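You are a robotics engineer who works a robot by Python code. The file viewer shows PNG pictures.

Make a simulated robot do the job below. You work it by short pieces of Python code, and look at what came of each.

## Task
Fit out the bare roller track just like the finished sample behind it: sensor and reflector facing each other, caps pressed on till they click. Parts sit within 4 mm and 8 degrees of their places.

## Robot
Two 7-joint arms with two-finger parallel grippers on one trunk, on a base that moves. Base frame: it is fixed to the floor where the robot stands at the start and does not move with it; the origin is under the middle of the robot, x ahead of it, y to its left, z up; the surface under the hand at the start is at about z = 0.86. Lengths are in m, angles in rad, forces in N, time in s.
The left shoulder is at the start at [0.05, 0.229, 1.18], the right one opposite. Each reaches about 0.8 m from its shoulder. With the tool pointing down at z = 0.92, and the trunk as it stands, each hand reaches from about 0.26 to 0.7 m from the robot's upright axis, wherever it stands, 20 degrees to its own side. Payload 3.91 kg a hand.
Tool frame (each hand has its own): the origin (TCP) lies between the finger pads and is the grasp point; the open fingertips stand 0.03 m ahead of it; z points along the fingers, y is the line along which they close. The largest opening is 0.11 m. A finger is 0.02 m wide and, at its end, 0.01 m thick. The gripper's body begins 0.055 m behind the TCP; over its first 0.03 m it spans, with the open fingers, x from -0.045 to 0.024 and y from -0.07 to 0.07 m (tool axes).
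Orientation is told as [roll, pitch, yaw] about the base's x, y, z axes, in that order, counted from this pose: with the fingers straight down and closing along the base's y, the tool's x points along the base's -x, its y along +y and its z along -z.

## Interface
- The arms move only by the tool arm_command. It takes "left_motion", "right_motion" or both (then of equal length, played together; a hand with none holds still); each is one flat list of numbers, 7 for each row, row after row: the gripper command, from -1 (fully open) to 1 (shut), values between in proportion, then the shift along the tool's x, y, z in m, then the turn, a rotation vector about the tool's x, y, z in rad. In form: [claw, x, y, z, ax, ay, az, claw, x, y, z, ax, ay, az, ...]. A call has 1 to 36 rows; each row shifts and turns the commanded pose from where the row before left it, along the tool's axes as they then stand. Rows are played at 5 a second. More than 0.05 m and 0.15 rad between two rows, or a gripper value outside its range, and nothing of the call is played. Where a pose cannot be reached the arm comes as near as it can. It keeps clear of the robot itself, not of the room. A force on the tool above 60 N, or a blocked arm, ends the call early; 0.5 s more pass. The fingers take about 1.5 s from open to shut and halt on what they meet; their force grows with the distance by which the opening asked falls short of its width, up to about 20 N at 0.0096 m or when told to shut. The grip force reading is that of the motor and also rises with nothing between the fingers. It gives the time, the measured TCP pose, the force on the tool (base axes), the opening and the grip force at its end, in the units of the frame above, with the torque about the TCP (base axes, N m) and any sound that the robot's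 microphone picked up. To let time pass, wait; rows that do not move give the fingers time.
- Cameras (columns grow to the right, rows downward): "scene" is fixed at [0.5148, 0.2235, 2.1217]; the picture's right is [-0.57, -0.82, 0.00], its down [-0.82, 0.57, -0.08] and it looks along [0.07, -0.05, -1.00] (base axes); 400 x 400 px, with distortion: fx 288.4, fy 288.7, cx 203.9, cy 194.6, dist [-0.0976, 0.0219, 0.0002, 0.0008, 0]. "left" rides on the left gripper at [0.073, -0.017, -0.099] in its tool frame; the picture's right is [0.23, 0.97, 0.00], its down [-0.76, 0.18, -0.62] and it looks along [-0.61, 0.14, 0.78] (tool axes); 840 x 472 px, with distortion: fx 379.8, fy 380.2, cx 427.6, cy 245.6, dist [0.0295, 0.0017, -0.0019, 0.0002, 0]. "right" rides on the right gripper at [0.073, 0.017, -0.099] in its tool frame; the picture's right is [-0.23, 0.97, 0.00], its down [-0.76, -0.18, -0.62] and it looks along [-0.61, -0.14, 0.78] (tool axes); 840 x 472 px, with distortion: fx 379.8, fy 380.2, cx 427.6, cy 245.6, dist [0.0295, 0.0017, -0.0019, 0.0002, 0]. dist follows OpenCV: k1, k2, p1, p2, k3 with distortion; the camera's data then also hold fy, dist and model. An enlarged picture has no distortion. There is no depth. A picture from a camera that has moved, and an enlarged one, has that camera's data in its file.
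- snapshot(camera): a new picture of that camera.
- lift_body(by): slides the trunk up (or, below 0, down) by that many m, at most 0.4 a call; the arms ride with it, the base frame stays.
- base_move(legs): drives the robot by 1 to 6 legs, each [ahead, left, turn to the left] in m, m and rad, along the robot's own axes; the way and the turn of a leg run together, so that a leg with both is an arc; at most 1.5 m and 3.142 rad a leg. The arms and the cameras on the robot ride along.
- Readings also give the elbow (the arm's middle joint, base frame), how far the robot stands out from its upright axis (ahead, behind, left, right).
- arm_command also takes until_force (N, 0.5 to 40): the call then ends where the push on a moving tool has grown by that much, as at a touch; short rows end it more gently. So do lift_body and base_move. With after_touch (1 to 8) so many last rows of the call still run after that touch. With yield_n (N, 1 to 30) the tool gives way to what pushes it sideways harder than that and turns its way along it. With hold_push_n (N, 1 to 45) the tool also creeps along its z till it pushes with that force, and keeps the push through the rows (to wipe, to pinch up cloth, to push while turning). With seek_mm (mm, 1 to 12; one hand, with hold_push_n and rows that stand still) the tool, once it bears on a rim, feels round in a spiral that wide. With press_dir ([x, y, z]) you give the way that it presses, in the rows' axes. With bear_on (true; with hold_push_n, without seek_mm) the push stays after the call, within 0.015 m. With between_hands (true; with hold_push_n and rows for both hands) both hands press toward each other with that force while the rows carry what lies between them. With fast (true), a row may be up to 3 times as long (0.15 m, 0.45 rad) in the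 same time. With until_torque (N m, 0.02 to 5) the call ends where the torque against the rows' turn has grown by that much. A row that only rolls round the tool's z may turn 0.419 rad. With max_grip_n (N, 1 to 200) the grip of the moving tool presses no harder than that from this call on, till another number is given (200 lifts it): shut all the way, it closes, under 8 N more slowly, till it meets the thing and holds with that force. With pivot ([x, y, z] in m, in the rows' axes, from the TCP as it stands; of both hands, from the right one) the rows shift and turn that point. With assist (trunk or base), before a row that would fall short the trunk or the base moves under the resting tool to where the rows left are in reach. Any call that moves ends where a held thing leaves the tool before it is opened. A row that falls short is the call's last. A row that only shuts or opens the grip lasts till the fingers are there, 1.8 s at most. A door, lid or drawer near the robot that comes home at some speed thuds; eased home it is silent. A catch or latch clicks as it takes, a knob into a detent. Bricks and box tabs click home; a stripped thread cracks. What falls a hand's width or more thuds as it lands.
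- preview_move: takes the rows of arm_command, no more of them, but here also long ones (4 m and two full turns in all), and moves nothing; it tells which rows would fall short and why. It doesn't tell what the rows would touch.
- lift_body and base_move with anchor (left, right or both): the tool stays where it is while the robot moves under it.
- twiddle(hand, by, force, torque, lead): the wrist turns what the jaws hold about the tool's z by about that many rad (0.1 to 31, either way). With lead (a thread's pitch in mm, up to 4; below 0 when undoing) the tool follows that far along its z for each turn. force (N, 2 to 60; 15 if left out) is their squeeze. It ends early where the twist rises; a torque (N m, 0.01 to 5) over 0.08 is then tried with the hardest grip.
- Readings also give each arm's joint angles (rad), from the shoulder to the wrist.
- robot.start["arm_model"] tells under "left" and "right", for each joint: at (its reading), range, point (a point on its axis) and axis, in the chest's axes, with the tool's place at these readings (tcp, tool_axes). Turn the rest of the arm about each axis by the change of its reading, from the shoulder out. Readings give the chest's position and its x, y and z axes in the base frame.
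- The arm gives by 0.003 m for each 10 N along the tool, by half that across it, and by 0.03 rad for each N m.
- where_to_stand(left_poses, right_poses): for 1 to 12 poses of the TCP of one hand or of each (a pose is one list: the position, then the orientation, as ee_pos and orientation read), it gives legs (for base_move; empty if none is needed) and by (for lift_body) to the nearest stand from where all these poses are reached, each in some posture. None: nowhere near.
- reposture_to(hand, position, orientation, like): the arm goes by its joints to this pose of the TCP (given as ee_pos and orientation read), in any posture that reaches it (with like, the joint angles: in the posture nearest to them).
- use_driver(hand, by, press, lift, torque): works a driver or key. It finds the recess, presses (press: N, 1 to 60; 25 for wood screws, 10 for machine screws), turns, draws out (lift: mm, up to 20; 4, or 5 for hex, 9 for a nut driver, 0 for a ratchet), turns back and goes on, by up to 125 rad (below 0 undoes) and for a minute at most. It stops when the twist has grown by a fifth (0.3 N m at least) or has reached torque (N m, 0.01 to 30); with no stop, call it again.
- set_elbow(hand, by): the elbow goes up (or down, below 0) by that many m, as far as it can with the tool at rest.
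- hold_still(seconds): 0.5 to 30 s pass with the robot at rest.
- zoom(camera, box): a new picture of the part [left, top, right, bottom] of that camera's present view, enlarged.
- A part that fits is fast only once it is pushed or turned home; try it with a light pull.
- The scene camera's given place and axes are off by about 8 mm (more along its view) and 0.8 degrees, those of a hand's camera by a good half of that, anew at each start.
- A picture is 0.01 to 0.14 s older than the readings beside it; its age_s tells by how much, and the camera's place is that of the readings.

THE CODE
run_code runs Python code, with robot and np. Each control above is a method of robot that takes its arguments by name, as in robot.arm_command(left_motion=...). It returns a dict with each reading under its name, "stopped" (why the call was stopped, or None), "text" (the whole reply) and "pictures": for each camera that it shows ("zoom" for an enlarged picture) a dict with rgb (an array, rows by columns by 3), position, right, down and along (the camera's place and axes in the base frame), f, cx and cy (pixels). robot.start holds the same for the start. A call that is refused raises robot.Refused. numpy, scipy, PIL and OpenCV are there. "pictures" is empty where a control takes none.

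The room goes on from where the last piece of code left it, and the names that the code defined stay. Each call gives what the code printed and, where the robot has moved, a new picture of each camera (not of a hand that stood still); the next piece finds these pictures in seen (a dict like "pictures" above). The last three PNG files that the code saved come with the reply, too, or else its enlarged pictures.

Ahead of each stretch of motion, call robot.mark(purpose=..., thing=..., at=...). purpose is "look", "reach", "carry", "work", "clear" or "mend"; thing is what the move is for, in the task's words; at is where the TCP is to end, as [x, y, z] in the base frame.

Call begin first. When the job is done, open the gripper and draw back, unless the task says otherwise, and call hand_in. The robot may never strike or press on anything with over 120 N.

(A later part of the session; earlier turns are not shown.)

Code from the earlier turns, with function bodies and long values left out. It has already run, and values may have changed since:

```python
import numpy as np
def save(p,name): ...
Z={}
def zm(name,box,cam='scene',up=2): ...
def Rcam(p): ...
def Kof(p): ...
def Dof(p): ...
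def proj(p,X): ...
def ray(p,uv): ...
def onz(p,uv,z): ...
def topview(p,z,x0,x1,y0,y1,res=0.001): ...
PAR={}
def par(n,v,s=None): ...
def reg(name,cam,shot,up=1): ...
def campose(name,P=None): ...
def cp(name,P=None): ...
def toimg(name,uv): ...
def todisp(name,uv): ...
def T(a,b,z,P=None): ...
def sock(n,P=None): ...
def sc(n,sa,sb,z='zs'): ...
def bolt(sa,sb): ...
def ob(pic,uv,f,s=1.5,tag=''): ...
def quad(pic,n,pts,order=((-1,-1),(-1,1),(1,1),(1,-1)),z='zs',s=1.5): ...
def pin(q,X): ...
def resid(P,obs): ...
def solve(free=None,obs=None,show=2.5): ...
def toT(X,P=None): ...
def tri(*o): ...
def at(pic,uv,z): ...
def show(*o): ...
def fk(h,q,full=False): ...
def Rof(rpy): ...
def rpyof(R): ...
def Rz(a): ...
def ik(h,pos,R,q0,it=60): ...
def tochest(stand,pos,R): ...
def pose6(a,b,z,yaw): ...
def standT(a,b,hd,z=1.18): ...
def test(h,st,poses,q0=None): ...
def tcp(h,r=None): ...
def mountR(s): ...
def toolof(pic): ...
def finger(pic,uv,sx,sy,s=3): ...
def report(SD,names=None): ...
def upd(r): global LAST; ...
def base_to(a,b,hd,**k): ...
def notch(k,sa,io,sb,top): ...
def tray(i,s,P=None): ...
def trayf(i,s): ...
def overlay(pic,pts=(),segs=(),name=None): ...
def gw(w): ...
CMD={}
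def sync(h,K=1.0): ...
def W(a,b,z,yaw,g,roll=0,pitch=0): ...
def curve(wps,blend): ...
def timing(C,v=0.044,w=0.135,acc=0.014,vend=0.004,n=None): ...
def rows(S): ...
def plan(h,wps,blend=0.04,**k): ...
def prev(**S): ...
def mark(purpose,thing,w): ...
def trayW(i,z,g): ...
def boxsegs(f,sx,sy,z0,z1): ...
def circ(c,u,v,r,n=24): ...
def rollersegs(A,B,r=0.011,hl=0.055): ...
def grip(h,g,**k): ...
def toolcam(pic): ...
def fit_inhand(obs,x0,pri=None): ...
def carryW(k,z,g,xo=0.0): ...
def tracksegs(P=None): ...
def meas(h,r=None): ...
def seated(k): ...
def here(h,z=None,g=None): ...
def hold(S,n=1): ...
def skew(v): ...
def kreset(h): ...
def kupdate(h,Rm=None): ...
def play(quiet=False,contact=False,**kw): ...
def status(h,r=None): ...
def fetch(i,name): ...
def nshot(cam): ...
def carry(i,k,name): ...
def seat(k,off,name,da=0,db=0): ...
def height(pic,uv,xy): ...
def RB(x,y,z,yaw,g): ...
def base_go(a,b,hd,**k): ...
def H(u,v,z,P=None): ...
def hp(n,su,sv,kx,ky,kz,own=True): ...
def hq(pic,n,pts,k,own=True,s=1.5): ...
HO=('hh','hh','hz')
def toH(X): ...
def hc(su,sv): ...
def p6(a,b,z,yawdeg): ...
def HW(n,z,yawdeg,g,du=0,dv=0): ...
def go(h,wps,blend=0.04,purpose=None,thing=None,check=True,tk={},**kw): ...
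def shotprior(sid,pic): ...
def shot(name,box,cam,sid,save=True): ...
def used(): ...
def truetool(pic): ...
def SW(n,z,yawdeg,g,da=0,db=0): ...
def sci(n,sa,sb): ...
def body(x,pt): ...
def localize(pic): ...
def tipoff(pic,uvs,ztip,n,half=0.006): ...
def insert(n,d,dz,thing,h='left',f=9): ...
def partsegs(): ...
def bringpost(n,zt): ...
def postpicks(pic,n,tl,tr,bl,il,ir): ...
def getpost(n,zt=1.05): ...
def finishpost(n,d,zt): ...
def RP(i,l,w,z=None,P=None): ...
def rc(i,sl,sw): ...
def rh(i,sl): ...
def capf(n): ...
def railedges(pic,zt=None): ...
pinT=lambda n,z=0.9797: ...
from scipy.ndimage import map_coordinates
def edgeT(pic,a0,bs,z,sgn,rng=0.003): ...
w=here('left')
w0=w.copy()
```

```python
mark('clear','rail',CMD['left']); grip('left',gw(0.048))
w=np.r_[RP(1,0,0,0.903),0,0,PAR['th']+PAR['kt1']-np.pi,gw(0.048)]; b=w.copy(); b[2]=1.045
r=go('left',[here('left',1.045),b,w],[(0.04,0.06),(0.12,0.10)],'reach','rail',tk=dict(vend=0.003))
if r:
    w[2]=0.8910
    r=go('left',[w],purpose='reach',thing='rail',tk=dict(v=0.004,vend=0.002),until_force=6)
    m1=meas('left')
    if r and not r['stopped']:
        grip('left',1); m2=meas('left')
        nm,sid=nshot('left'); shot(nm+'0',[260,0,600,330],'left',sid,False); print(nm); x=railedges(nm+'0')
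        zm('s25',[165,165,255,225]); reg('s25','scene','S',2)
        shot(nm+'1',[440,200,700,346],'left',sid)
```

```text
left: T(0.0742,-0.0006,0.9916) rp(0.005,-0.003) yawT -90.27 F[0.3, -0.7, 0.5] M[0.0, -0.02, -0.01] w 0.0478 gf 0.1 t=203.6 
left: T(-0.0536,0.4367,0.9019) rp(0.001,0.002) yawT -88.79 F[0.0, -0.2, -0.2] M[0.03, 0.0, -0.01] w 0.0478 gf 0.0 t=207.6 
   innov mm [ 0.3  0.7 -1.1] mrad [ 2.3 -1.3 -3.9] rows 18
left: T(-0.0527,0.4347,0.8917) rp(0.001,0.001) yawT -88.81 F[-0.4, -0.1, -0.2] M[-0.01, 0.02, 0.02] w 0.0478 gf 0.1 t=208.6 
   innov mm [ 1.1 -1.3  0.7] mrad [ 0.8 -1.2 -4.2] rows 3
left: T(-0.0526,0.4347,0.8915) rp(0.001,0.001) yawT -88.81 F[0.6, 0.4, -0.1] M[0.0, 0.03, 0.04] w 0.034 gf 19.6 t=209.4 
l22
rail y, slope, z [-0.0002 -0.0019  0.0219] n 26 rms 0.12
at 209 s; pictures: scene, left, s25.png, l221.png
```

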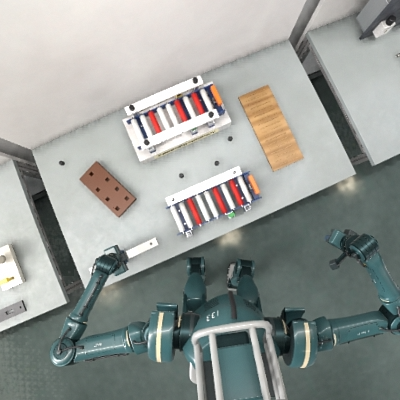

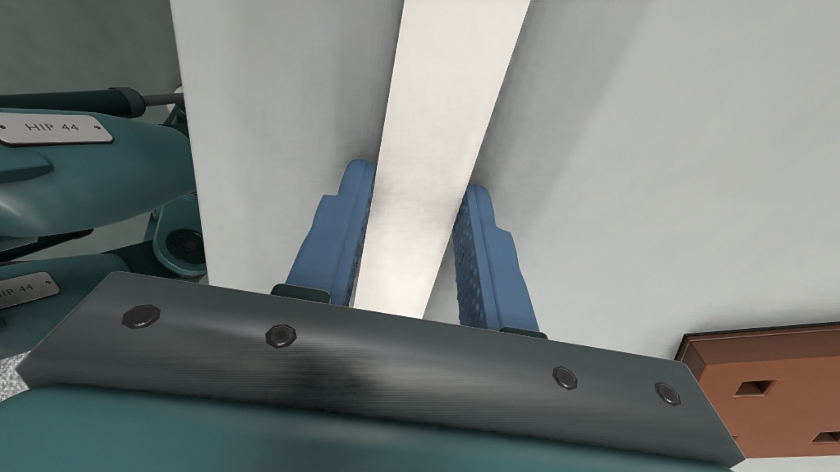

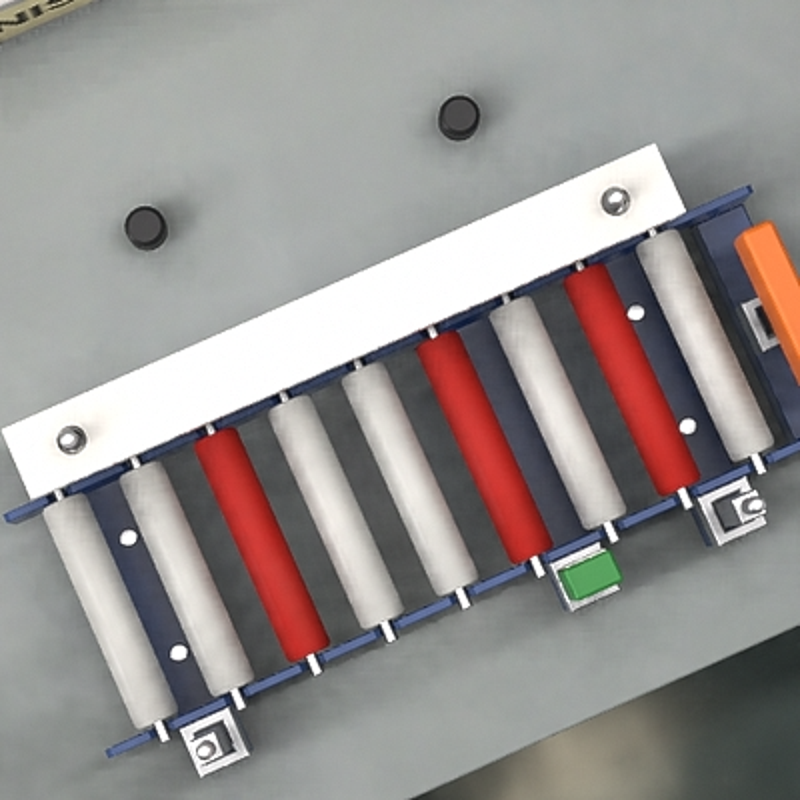

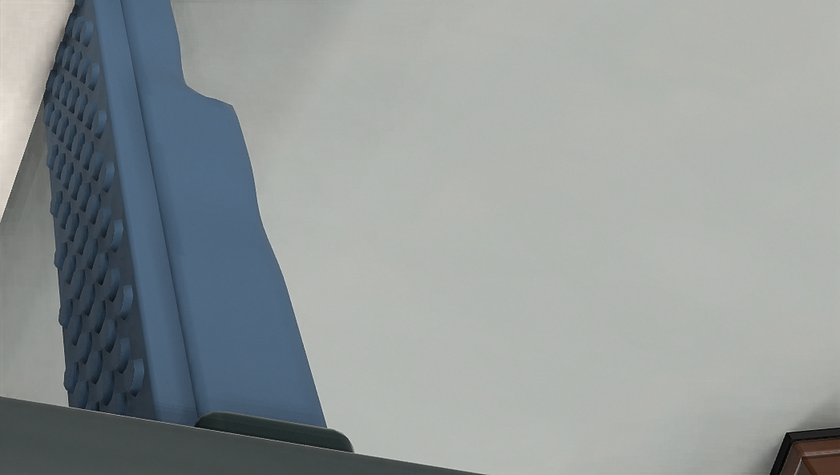

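```python
RX=0.0008
w=W(-0.075,-RX,1.016,-np.pi/2-0.001,1); b=w.copy(); b[2]=1.05
r=go('left',[here('left',1.05),b,w],[(0.11,0.08),(0.08,0.028)],'carry','rail',tk=dict(v=0.036,acc=0.01))
if r:
    nm,sid=nshot('left'); shot(nm+'0',[260,0,600,330],'left',sid,False); x=railedges(nm+'0'); print(nm)
    zm('s26',[222,195,262,235]); reg('s26','scene','S',2); zm('s27',[170,205,220,255]); reg('s27','scene','S',2)
    ideal=circ(T(-0.075,-0.133,0.9937),[1,0,0],[0,1,0],0.007)+[(T(-0.075+s*0.017,-0.16,0.9937),T(-0.075+s*0.017,0.16,0.9937)) for s in(1,-1)]+[(T(-0.058,s*0.1603,0.9937),T(-0.092,s*0.1603,0.9937)) for s in(1,-1)]
    overlay('s26',[pinT('PN2')],ideal); overlay('s27',[pinT('PN1')],ideal)
```

```text
left: T(-0.0753,-0.0025,1.0154) rp(0.004,0.002) yawT -90.10 F[-0.2, -0.2, -1.2] M[-0.03, 0.02, 0.02] w 0.034 gf 20.2 t=213.8 
   innov mm [-0.3 -1.7 -0.6] mrad [ 2.  -3.7 -0.8] rows 20
rail y, slope, z [-0.0002 -0.002   0.0219] n 19 rms 0.1
l23
at 214 s; pictures: scene, left, s26.png, s27.png
```

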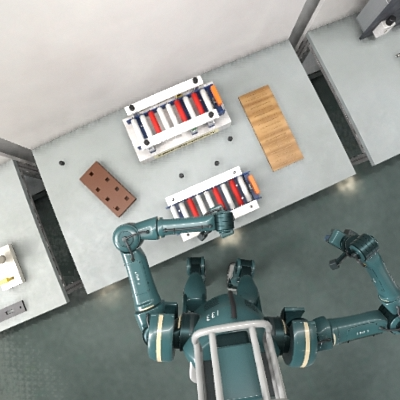

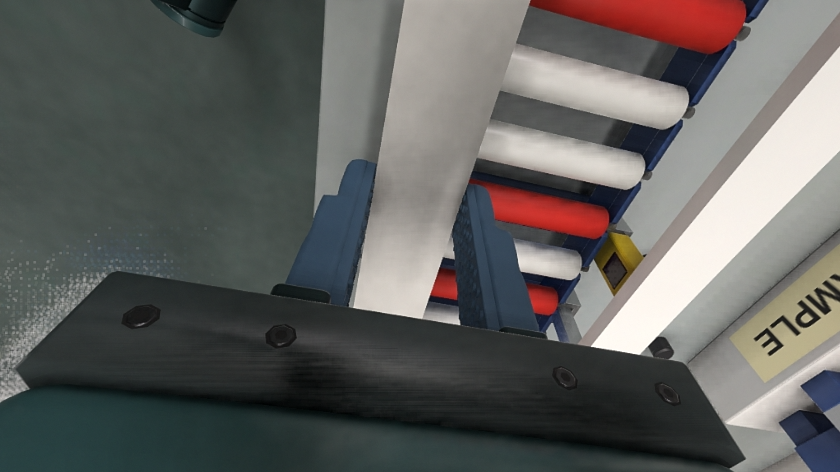

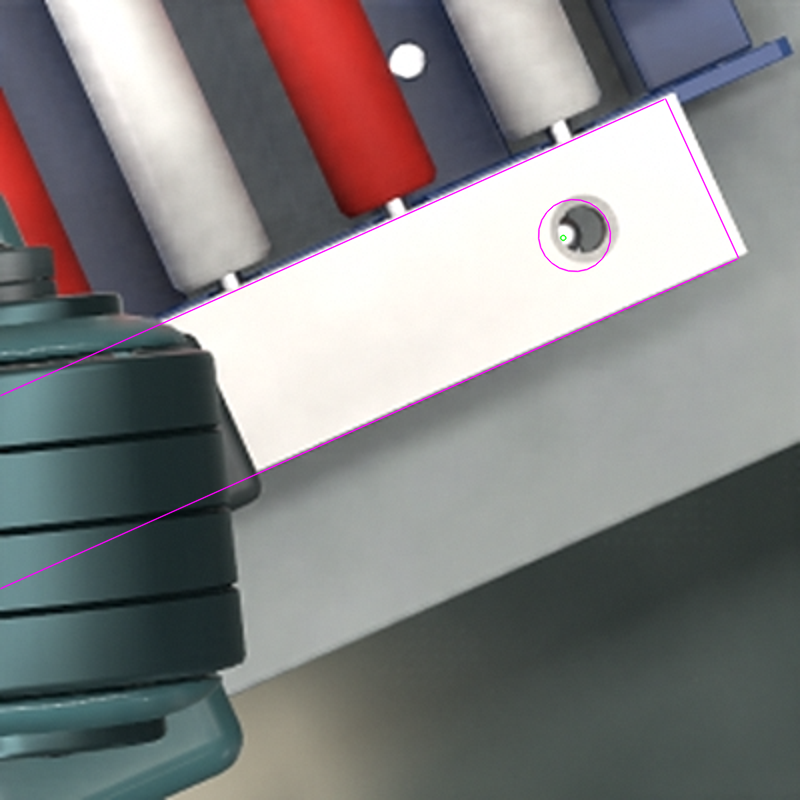

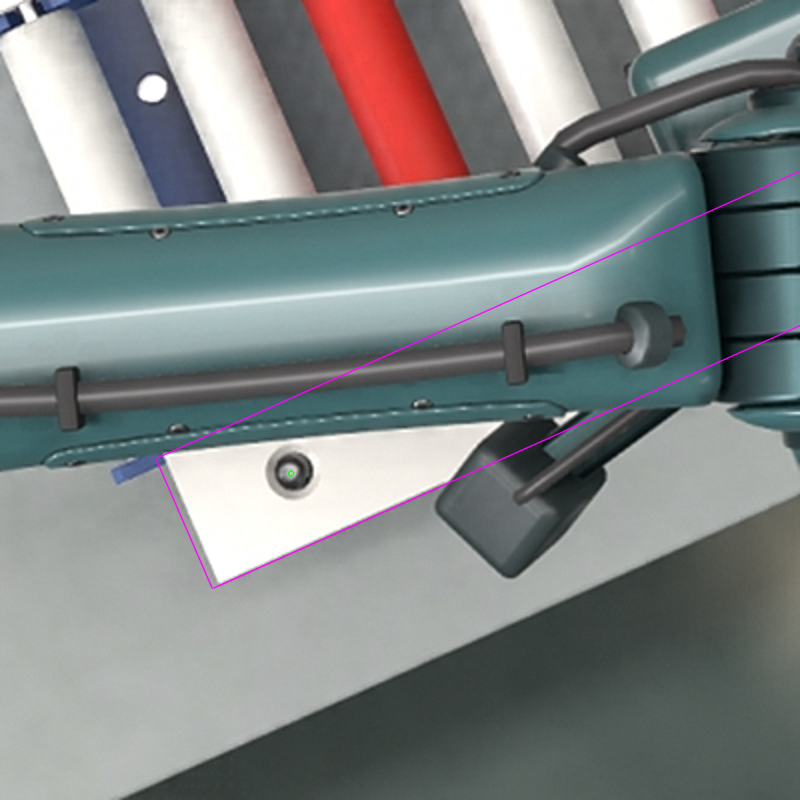

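```python
h1=toT(at('s26',(584,229),0.9935))[0]; h2=toT(at('s27',(289,474),0.9935))[0]; p1=toT(at('s26',(563,236),0.9797))[0]; p2=toT(at('s27',(291,472),0.9797))[0]
print(h1,h2,p1,p2); d=((p1+p2)-(h1+h2))[:2]/2; dyaw=-((p2[0]-p1[0])-(h2[0]-h1[0]))/0.266; print(d,dyaw)
w=here('left'); w[:3]+=Rz(PAR['th'])@[d[0],d[1]*0.9,0]; w[5]+=0.5*dyaw; w0=w.copy(); w0[2]-=0.002; w[2]=0.9890
if np.abs(d).max()<0.003: r=go('left',[w0,w],0.002,'carry','rail',tk=dict(v=0.004,vend=0.002),until_force=6,contact=True)
zm('s28',[170,190,265,250]); reg('s28','scene','S',2)
```

```text
[-0.0747 -0.1353  0.9935] [-0.0746  0.1324  0.9935] [-0.0748 -0.1332  0.9797] [-0.0748  0.1328  0.9797]
[-0.0001  0.0013] 0.0006742685107200352
left: T(-0.0754,0.0011,0.9915) rp(0.003,0.002) yawT -90.12 F[0.2, 0.1, 0.5] M[-0.06, -0.04, 0.04] w 0.034 gf 20.0 t=216.1 ["stopped in row 7 (left hand): the force on the tool changed by as much as was asked; the commanded pose now lies on the row's line, as far along as the tool got"]
   innov mm [-0.2  1.1  0.1] mrad [ 1.4 -3.1 -1.5] rows 7
at 216 s; pictures: scene, left, s28.png
```

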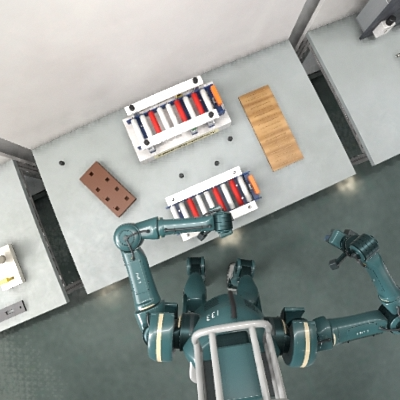

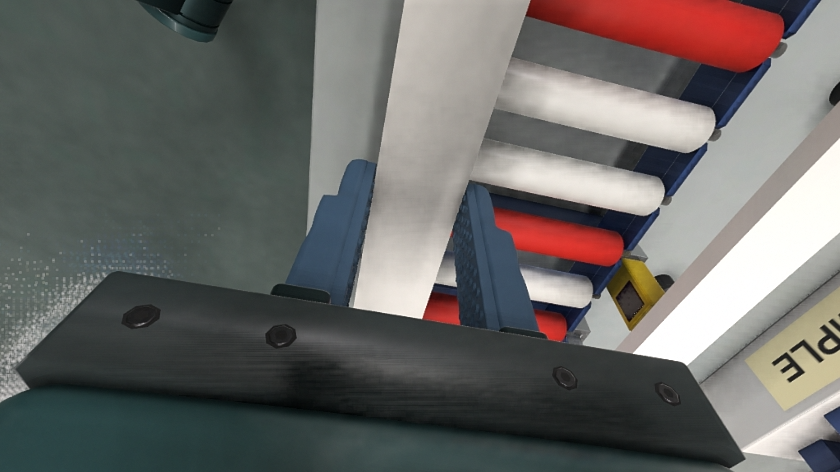

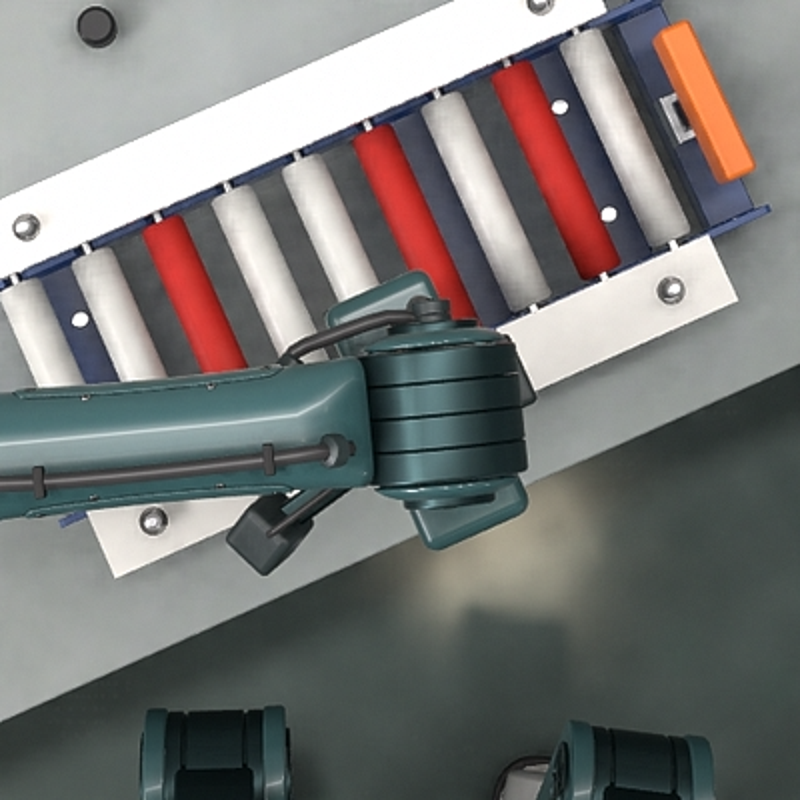

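```python
print('cap dia',[np.linalg.norm(np.diff(at('l162',[(331,280),(526,259)],0.874),axis=0))], np.linalg.norm(np.diff(at('l142',[(238,290),(495,225)],0.874),axis=0)))
mark('clear','rail',CMD['left']); grip('left',gw(0.048))
def CW(n,z,yawdeg,g): return W(PAR[n+'a'],PAR[n+'b'],z,np.radians(yawdeg),g)
w=CW('c3',0.945,-180,gw(0.034)); b=w.copy(); b[2]=1.05
r=go('left',[here('left',1.05),b,w],[(0.04,0.06),(0.04,0.04)],'reach','cap')
if r:
    nm,sid=nshot('left'); shot(nm+'0',[340,70,500,200],'left',sid,False); print(nm)
    def capsegs(c,r=0.0095): return circ(c,[1,0,0],[0,1,0],0.0072)+circ(np.array(c)-[0,0,0.0163],[1,0,0],[0,1,0],r)
    overlay(nm+'0',[capf('c3')(PAR)],capsegs(capf('c3')(PAR)))
    zm('s29',[145,135,225,215]); reg('s29','scene','S',2)
```

```text
cap dia [np.float64(0.02030164815356664)] 0.020127551289165786
left: T(-0.0754,0.0011,0.9915) rp(0.003,0.002) yawT -90.12 F[0.8, 1.3, 0.3] M[0.0, -0.01, -0.01] w 0.0477 gf 0.1 t=216.7 
left: T(0.1665,0.0655,0.9457) rp(-0.000,0.004) yawT 179.98 F[-0.4, -0.2, 0.5] M[0.02, -0.02, -0.02] w 0.0346 gf 0.1 t=220.7 
   innov mm [ 0.3 -0.6  0.7] mrad [ 0.4 -4.3 -0.4] rows 18
l24
at 221 s; pictures: scene, left, l240.png, s29.png
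```

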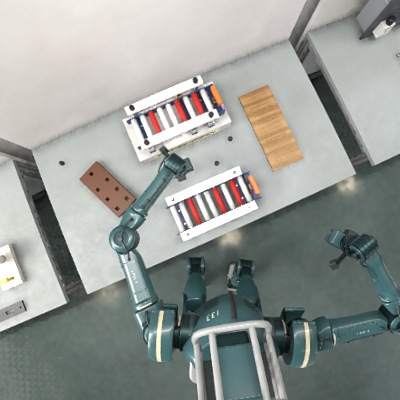

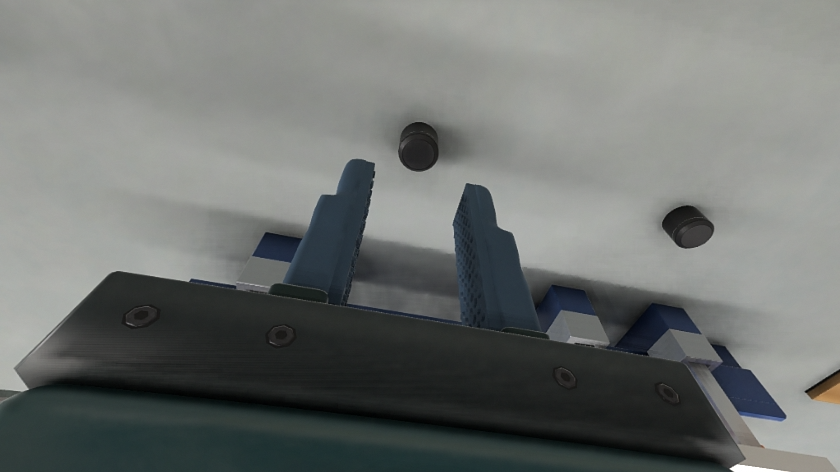

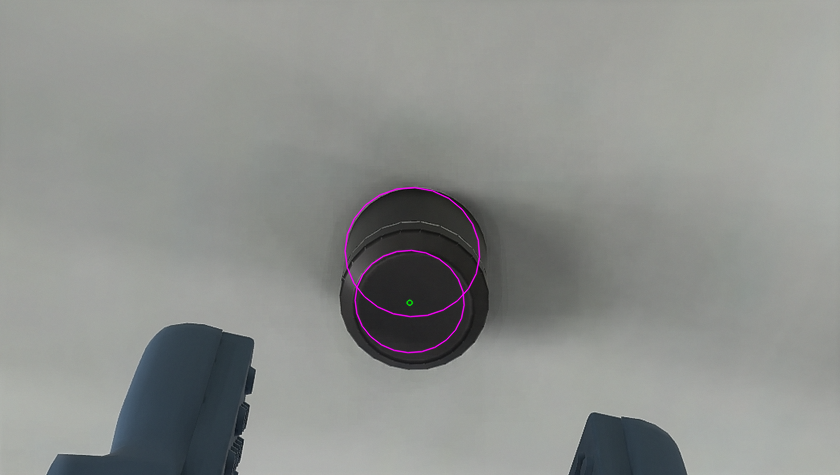

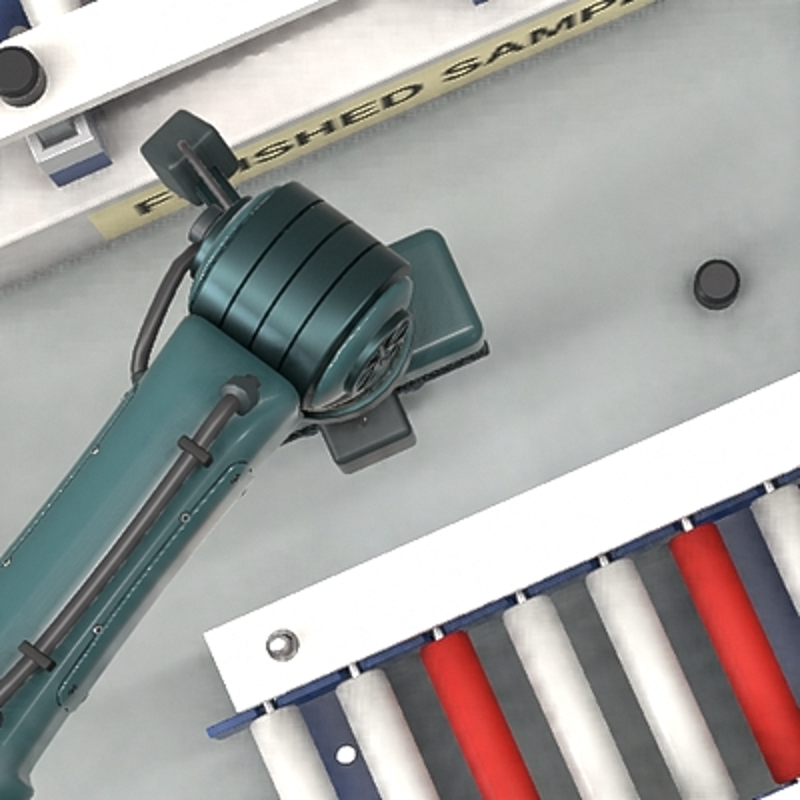

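```python
print('bump',toT(at('s29',[(345,474),(416,440)],1.005))); print('camera',toT(at('s29',[(141,146),(180,110)],1.05)))
X=onz(toolcam('l240'),[(414,308)],0.0690)[0]; print('cap in tool',X)
w=here('left'); w[:3]+=Rof(w[3:6])@[X[0],X[1],0]; w[2]=0.8945; print(toT(w[:3]))
r=go('left',[w],purpose='reach',thing='cap',tk=dict(v=0.02,vend=0.002))
if r and not r['stopped']:
    grip('left',1); nm,sid=nshot('left'); shot(nm+'0',[340,130,500,250],'left',sid); print(nm)
```

```text
bump [[0.1231 0.0815 1.005 ]
 [0.1241 0.0509 1.005 ]]
camera [[0.2613 0.1004 1.05  ]
 [0.2679 0.0815 1.05  ]]
cap in tool [-0.0011  0.0002  0.069 ]
[[0.1652 0.0657 0.8945]]
left: T(0.1649,0.0653,0.8942) rp(0.000,0.003) yawT -179.93 F[-0.7, 0.1, 0.0] M[0.01, -0.02, 0.01] w 0.0346 gf 0.0 t=221.8 
   innov mm [-0.3 -0.4 -0.3] mrad [-0.1 -3.1  1.4] rows 4
left: T(0.1650,0.0653,0.8941) rp(0.000,0.003) yawT -179.93 F[0.2, -0.4, -0.5] M[0.01, -0.04, -0.01] w 0.0191 gf 20.3 t=222.5 
l25
at 223 s; pictures: scene, left, l250.png
```

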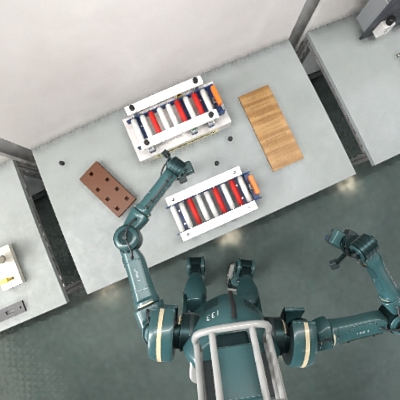

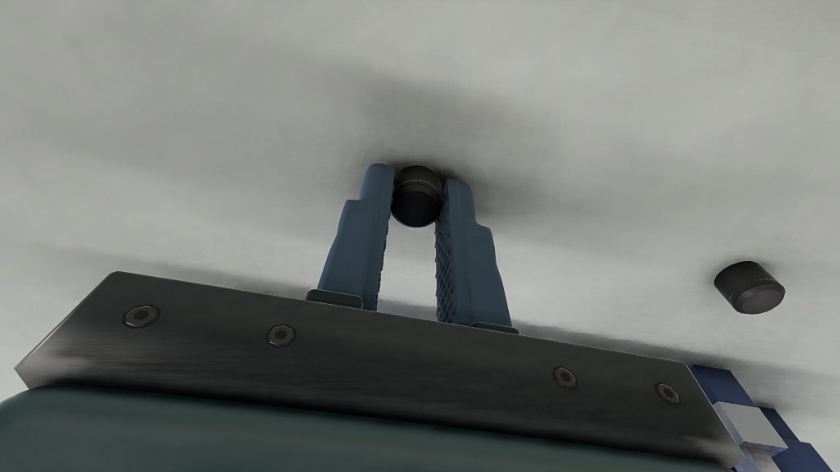

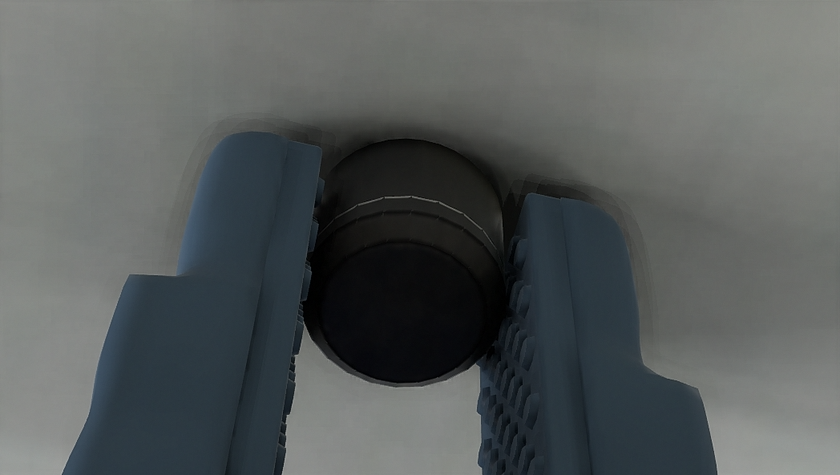

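```python
CX=onz(toolcam('l250'),[(406,311)],0.0178)[0]; print('cap in tool',CX)
w=SW('PN1',1.034,-180,1); w[:3]-=Rof(w[3:6])@[CX[0],CX[1],0]; b=w.copy(); b[2]=1.06
r=go('left',[here('left',1.06),b,w],[(0.09,0.06),(0.06,0.022)],'carry','cap')
if r:
    nm,sid=nshot('left'); shot(nm+'0',[340,90,500,250],'left',sid); shot(nm+'1',[300,0,600,200],'left',sid,False); print(nm)
    def pinsegs(n): 
        return circ(pinT(n,0.9780),[1,0,0],[0,1,0],0.004)+circ(pinT(n,0.9675),[1,0,0],[0,1,0],0.0065)
    overlay(nm+'1',[pinT('PN1')],pinsegs('PN1')+tracksegs())
```

```text
cap in tool [0.0007 0.0002 0.0178]
left: T(-0.0757,0.1334,1.0335) rp(0.000,0.003) yawT -179.97 F[-0.4, -0.5, 0.1] M[-0.02, 0.02, -0.02] w 0.0191 gf 20.2 t=225.5 
   innov mm [ 0.   0.2 -0.5] mrad [-0.3 -3.4  0.6] rows 13
l26
at 226 s; pictures: scene, left, l260.png, l261.png
```

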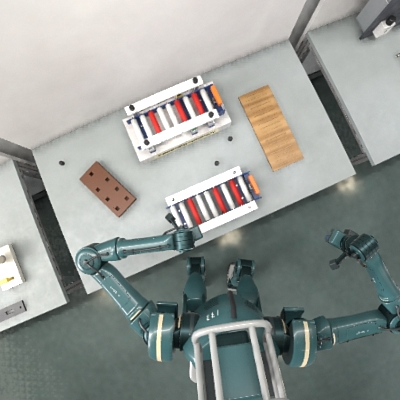

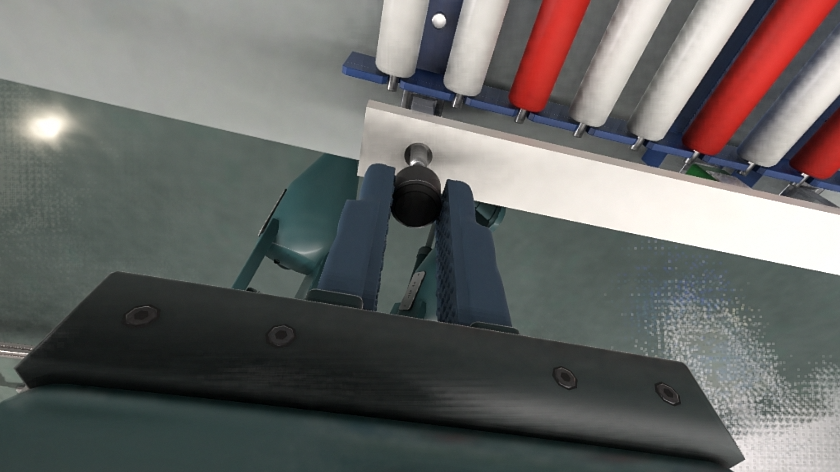

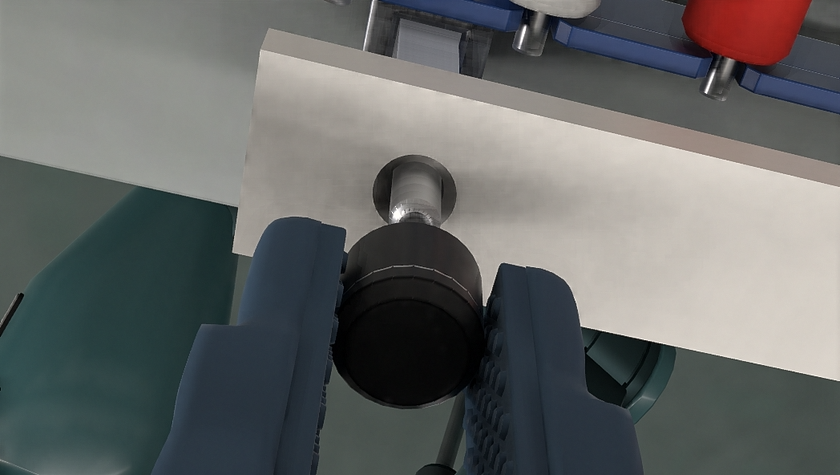

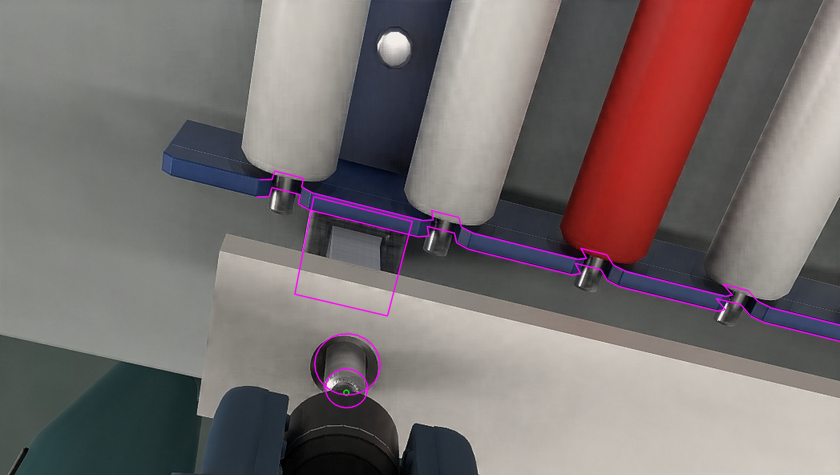

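```python
X=onz(toolcam('l260'),[(414,229)],0.0537)[0]; X2=onz(toolcam('l260'),[(415,194)],0.0662)[0]; print('pin',X,'hole',X2,'cap',CX)
d=(X+X2)/2-CX
w=here('left'); w[:3]+=Rof(w[3:6])@[d[0],d[1],0]; w0=w.copy(); w0[2]=1.022; w[2]=0.9985
r=go('left',[w0,w],0.004,'carry','cap',tk=dict(v=0.005,vend=0.002),until_force=8,contact=True)
print(r['text']); nm,sid=nshot('left'); shot(nm+'0',[340,130,500,250],'left',sid); print(nm)
```

```text
pin [-0.0002  0.0002  0.0537] hole [-0.0003  0.0001  0.0662] cap [0.0007 0.0002 0.0178]
left: T(-0.0760,0.1335,1.0042) rp(0.001,0.005) yawT -179.98 F[-0.4, 0.4, 1.4] M[-0.05, 0.0, 0.0] w 0.0191 gf 19.8 t=227.8 ['heard: snap', "stopped in row 8 (left hand): the force on the tool changed by as much as was asked; the commanded pose now lies on the row's line, as far along as the tool got"]
   innov mm [0.7 0.2 0. ] mrad [-1.1 -4.3  0.4] rows 8
time_s: 227.8
left_ee_pos: [0.4978, 0.3175, 1.0055]
left_orientation: [0.002, 0.005, 2.956]
left_contact_force: [-0.4, 0.4, 1.4]
left_wrist_torque: [-0.05, 0.0, 0.0]
left_grip_width: 0.0191
left_finger_force: 19.8
left_joint angles: [1.588, 0.864, -1.531, 2.244, 1.607, -1.604, -1.295]
left_elbow: [0.6142, 0.5944, 1.184]
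right_ee_pos: [0.1848, -0.1031, 1.1011]
right_orientation: [0.001, -0.002, -1.122]
right_contact_force: [0.3, 0.3, 0.5]
right_wrist_torque: [0.0, -0.01, 0.01]
right_grip_width: 0.0338
right_finger_force: 0.1
right_joint angles: [1.667, 1.396, -1.286, 2.066, -1.368, 1.892, -1.969]
right_elbow: [-0.0991, -0.0981, 1.1927]
left joints allow a turn about the tool's z of: [1.571, -4.189]
trunk travel left (down, up): [-0.399, 0.104]
robot x, y, heading: [0.1291, 0.4002, -0.656]
stands out: [0.426, 0.295, 0.511, 0.595]
chest position: [0.1269, 0.3982, 1.1785]
chest axes: [[0.7944, -0.6073, 0.0002], [0.6073, 0.7944, 0.0001], [-0.0002, 0.0001, 1.0]]
heard: snap
stopped in row 8 (left hand): the force on the tool changed by as much as was asked; the commanded pose now lies on the row's line, as far along as the tool got
l27
at 228 s; pictures: scene, left, l270.png
```

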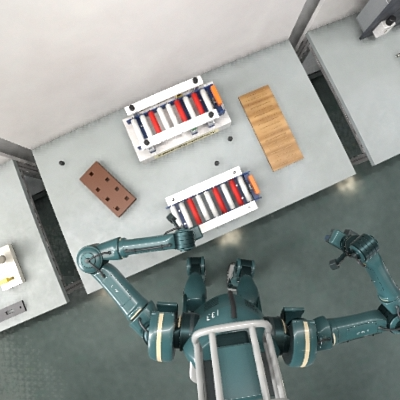

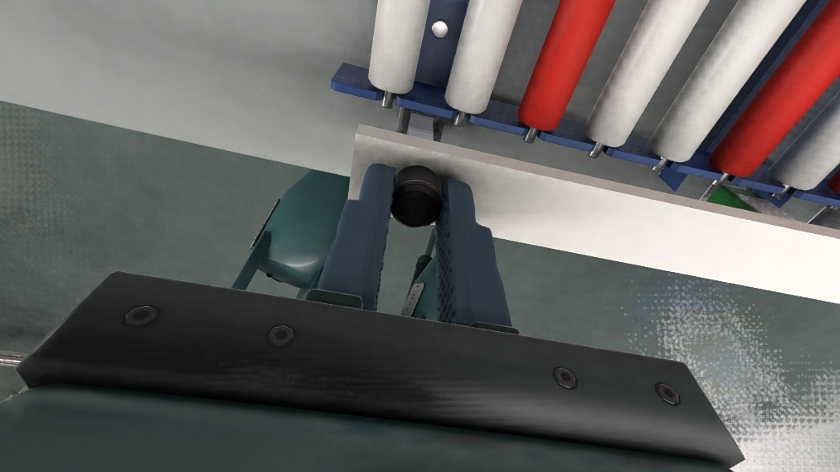

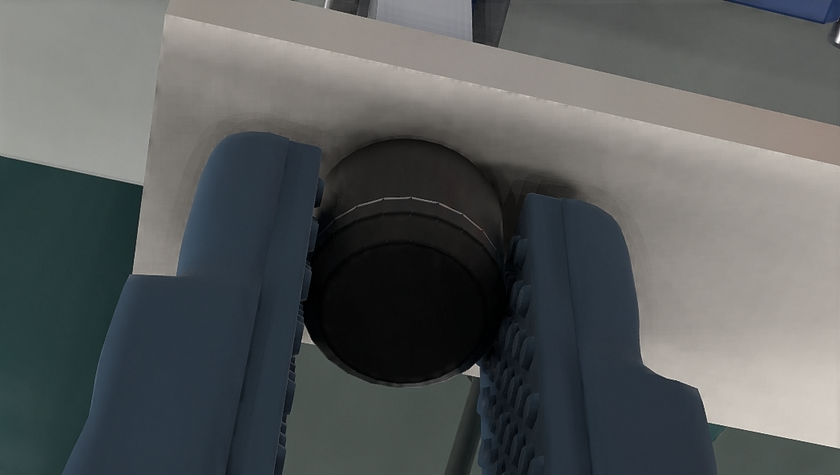

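```python
def railz(pic,e1,e2):
    q=toolcam(pic)
    def wd(z):
        A=onz(q,e1,z); B=onz(q,e2,z); d=A[1]-A[0]; d/=np.linalg.norm(d); return np.mean([np.linalg.norm(np.cross(d,b-A[0])) for b in B])-0.034
    from scipy.optimize import brentq
    return brentq(wd,0.0,0.1)
print('rail top in tool',railz('l270',[(168,14),(840,165)],[(301,343),(478,376)]))
z0=CMD['left'][2]; w=here('left',z0+0.004); mark('work','cap',w)
r=play(left=hold(plan('left',[w],v=0.002),2),until_force=4,contact=True)
nm,sid=nshot('left'); shot(nm+'0',[340,130,500,250],'left',sid); print(nm)
```

```text
rail top in tool 0.03482260708328318
left: T(-0.0770,0.1330,1.0069) rp(0.001,0.004) yawT 180.00 F[0.5, -0.3, -1.6] M[-0.06, -0.01, -0.02] w 0.0191 gf 19.5 t=229.0 
   innov mm [-0.4 -0.3 -1.3] mrad [-1.3 -3.3 -0.1] rows 5
l28
at 229 s; pictures: scene, left, l280.png
```

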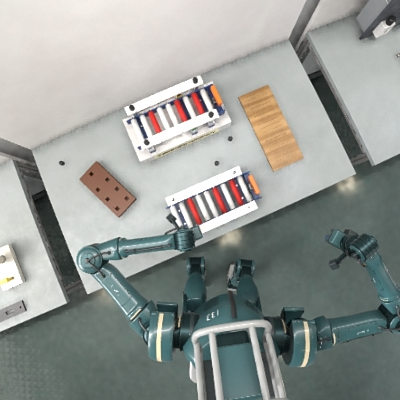

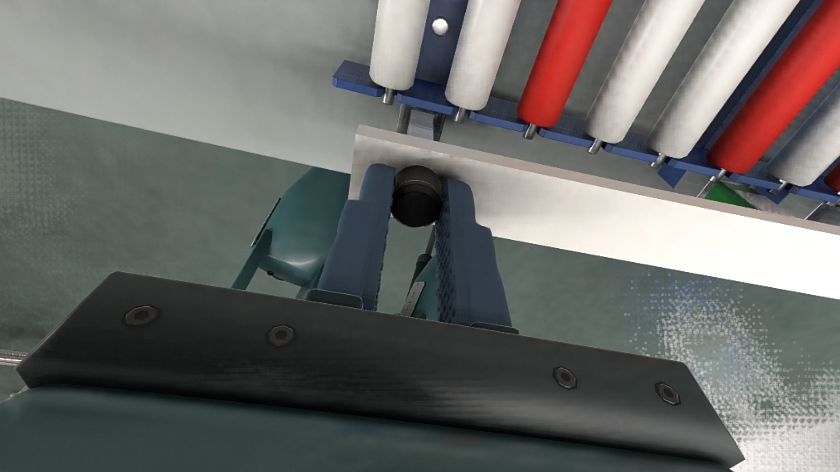

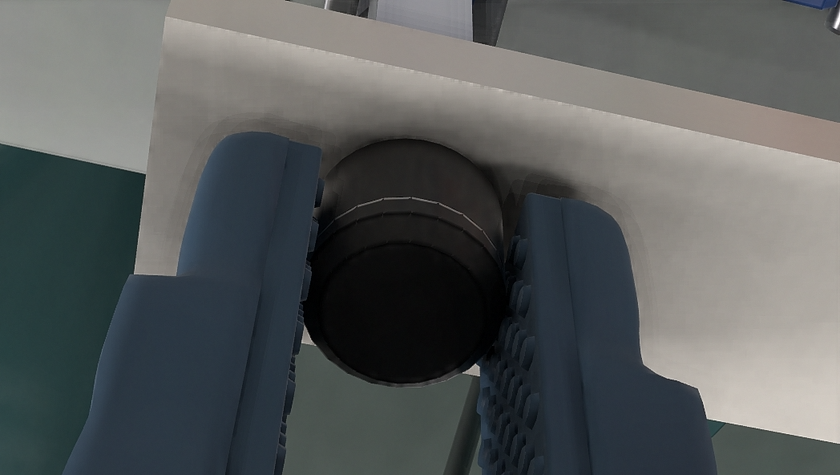

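```python
w=here('left',z0-0.0012); mark('work','cap',w)
r=play(left=plan('left',[w],v=0.003),until_force=8,contact=True)
mark('clear','cap',CMD['left']); grip('left',gw(0.034))
TILT=np.radians(-15)
w=W(0.19,0.36,1.03,np.radians(-10),gw(0.034),pitch=TILT)
r=go('left',[here('left',1.06),w],[(0.03,0.08)],'reach','cap',tk=dict(w=0.145))
if r:
    print(r['left_joint angles']); zm('s30',[160,165,270,255]); reg('s30','scene','S',2)
    mark('reach','cap',CW('c4',0.9,0,0)); r=base_go(-0.36,0.31,-32)
```

```text
left: T(-0.0763,0.1330,1.0038) rp(0.002,0.005) yawT -179.97 F[0.1, 1.0, 3.0] M[0.01, 0.02, -0.04] w 0.0191 gf 20.0 t=229.7 
   innov mm [ 0.4 -0.4  0.8] mrad [-2.1 -4.7  0.6] rows 2
left: T(-0.0772,0.1331,1.0031) rp(0.002,0.006) yawT -179.98 F[0.2, 0.2, 0.2] M[0.02, -0.01, 0.0] w 0.0342 gf 0.0 t=230.3 
left: T(0.1898,0.3594,1.0305) rp(0.001,-0.259) yawT -9.93 F[-0.1, 0.5, -0.5] M[-0.01, -0.02, 0.02] w 0.0342 gf 0.1 t=235.8 
   innov mm [-0.2 -0.6  0.5] mrad [1.1 3.1 1.4] rows 25
[1.559, 1.344, -1.452, 1.604, 1.436, -1.457, 0.553]
leg [0.0008731755075167066, 0.1887049226779279, -0.08888494308863237]
None stand [-0.3622  0.3081  0.    ] -31.89200071639901
left: T(0.2991,0.4660,1.0313) rp(0.001,-0.259) yawT -15.13 F[0.5, 0.3, -0.3] M[-0.01, -0.02, 0.01] w 0.0342 gf 0.2 t=238.2 
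   innov [ 0.4  1.   1.   1.7  2.  -0.5]
right: T(-0.2560,-0.1849,1.1007) rp(0.003,-0.002) yawT -58.62 F[-0.5, -0.5, -0.5] M[-0.01, 0.01, -0.04] w 0.0338 gf 0.1 t=238.2 
   innov [-1.1  0.6  0.4 -1.1 -3.1  2.5]
at 238 s; pictures: scene, right, left, s30.png
```

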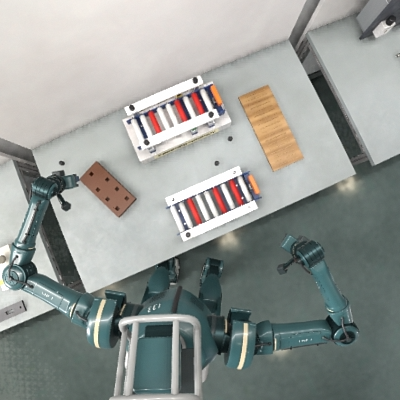

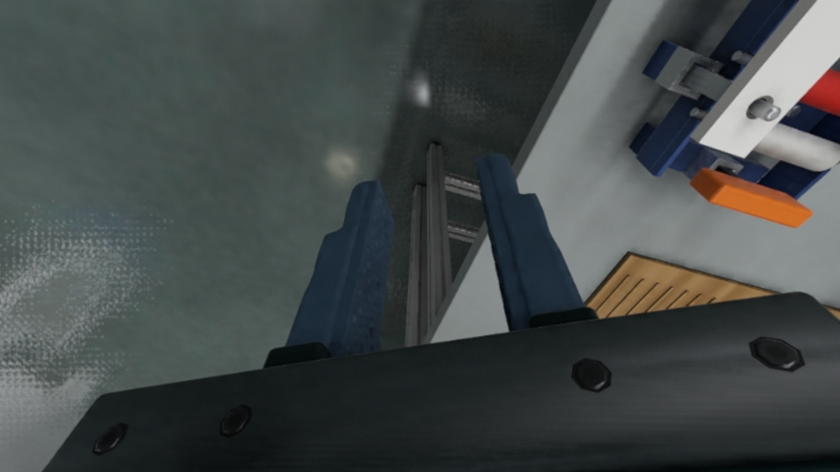

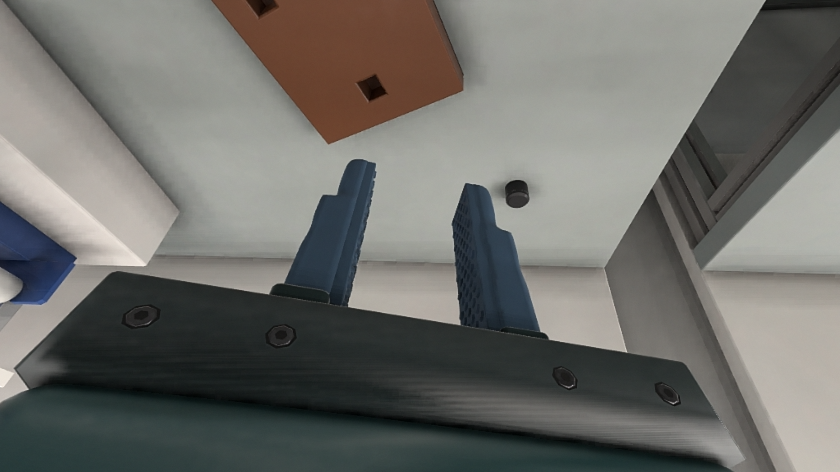

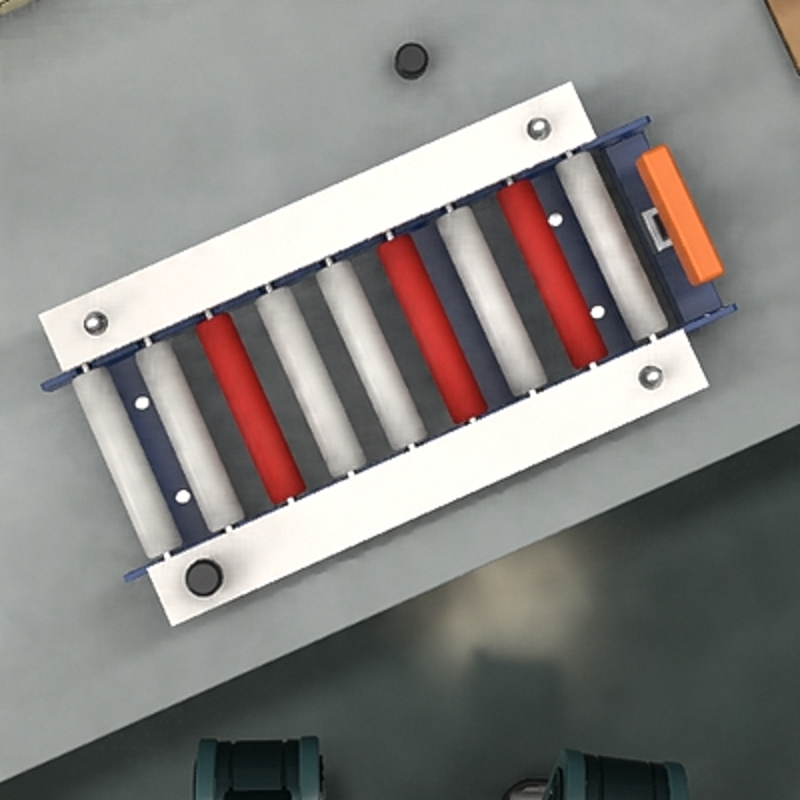

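```python
nm,sid=nshot('left'); shot(nm+'0',[310,60,560,220],'left',sid); shot(nm+'1',[465,165,565,221],'left',sid); print(nm)
```

```text
l29
at 238 s; pictures: l290.png, l291.png
```

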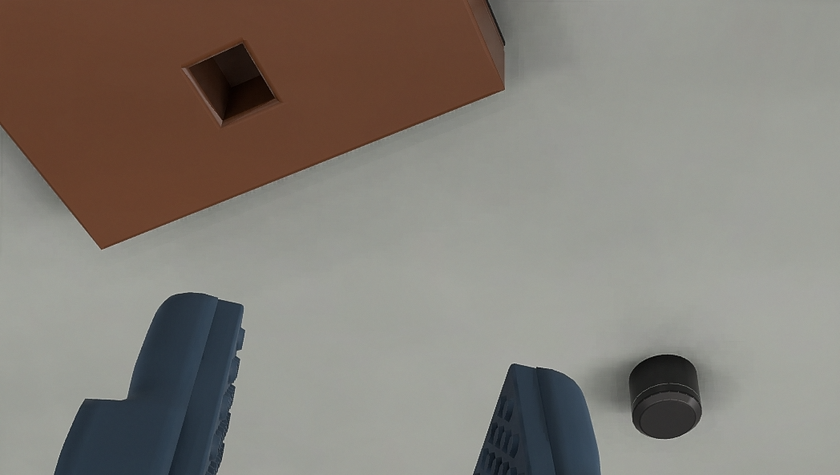

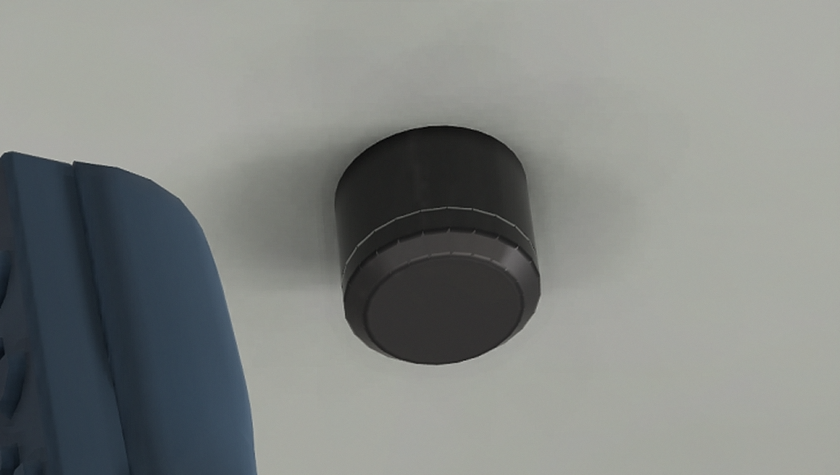

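```python
ob('l290',(101,249),hc(1,-1),2,'hc'); ob('l290',(504,90),hc(1,1),2,'hc'); hq('l290','stop',[(182,68),(243,39),(282,101),(222,127)],HO,False,2); ob('l291',(443,309),capf('c4'),3,'cap'); ob('l240',(414,308),capf('c3'),3,'cap')
SD=solve(used()); report(SD,['c4a','c4b','c1a','c1b','c2a','c2b','capz','z0','zs','ox','oy','th'])
def tilted(G,yawdeg,g,off=np.array([0,0,0.025])):
    e=[0,TILT,PAR['th']+np.radians(yawdeg)]; return np.r_[G-Rof(e)@off,e,g]
w=tilted(T(PAR['c4a'],PAR['c4b'],0.8705),0,gw(0.034)); b=w.copy(); b[2]+=0.06
r=go('left',[b,w],[(0.09,0.035)],'reach','cap',tk=dict(vend=0.002,v=0.03))
if r and not r['stopped']:
    print(r['left_joint angles']); nm,sid=nshot('left'); shot(nm+'0',[340,130,500,250],'left',sid,False); print(nm)
    overlay(nm+'0',[capf('c4')(PAR)],capsegs(capf('c4')(PAR),0.01))
```

```text
rms 0.4961550376370725
c4a 0.4389±0.0008 | c4b 0.5343±0.0006 | c1a 0.1537±0.0004 | c1b -0.0959±0.0003 | c2a 0.2285±0.0006 | c2b -0.1948±0.0004 | capz 0.8764±0.0009 | z0 0.8602±0.0008 | zs 0.9045±0.0007 | ox 0.5476±0.0002 | oy 0.1725±0.0002 | th -0.1862±0.0007
left: T(0.4325,0.5341,0.8940) rp(-0.003,-0.262) yawT -0.16 F[-0.8, 0.0, -0.7] M[0.01, 0.04, -0.03] w 0.0342 gf 0.0 t=240.6 
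   innov mm [ 0.1 -0.2 -0.6] mrad [-3.  -0.  -3.6] rows 10
[1.295, 0.939, -1.414, 0.602, 1.48, -1.143, 0.222]
l30
at 241 s; pictures: scene, left, l300.png
```

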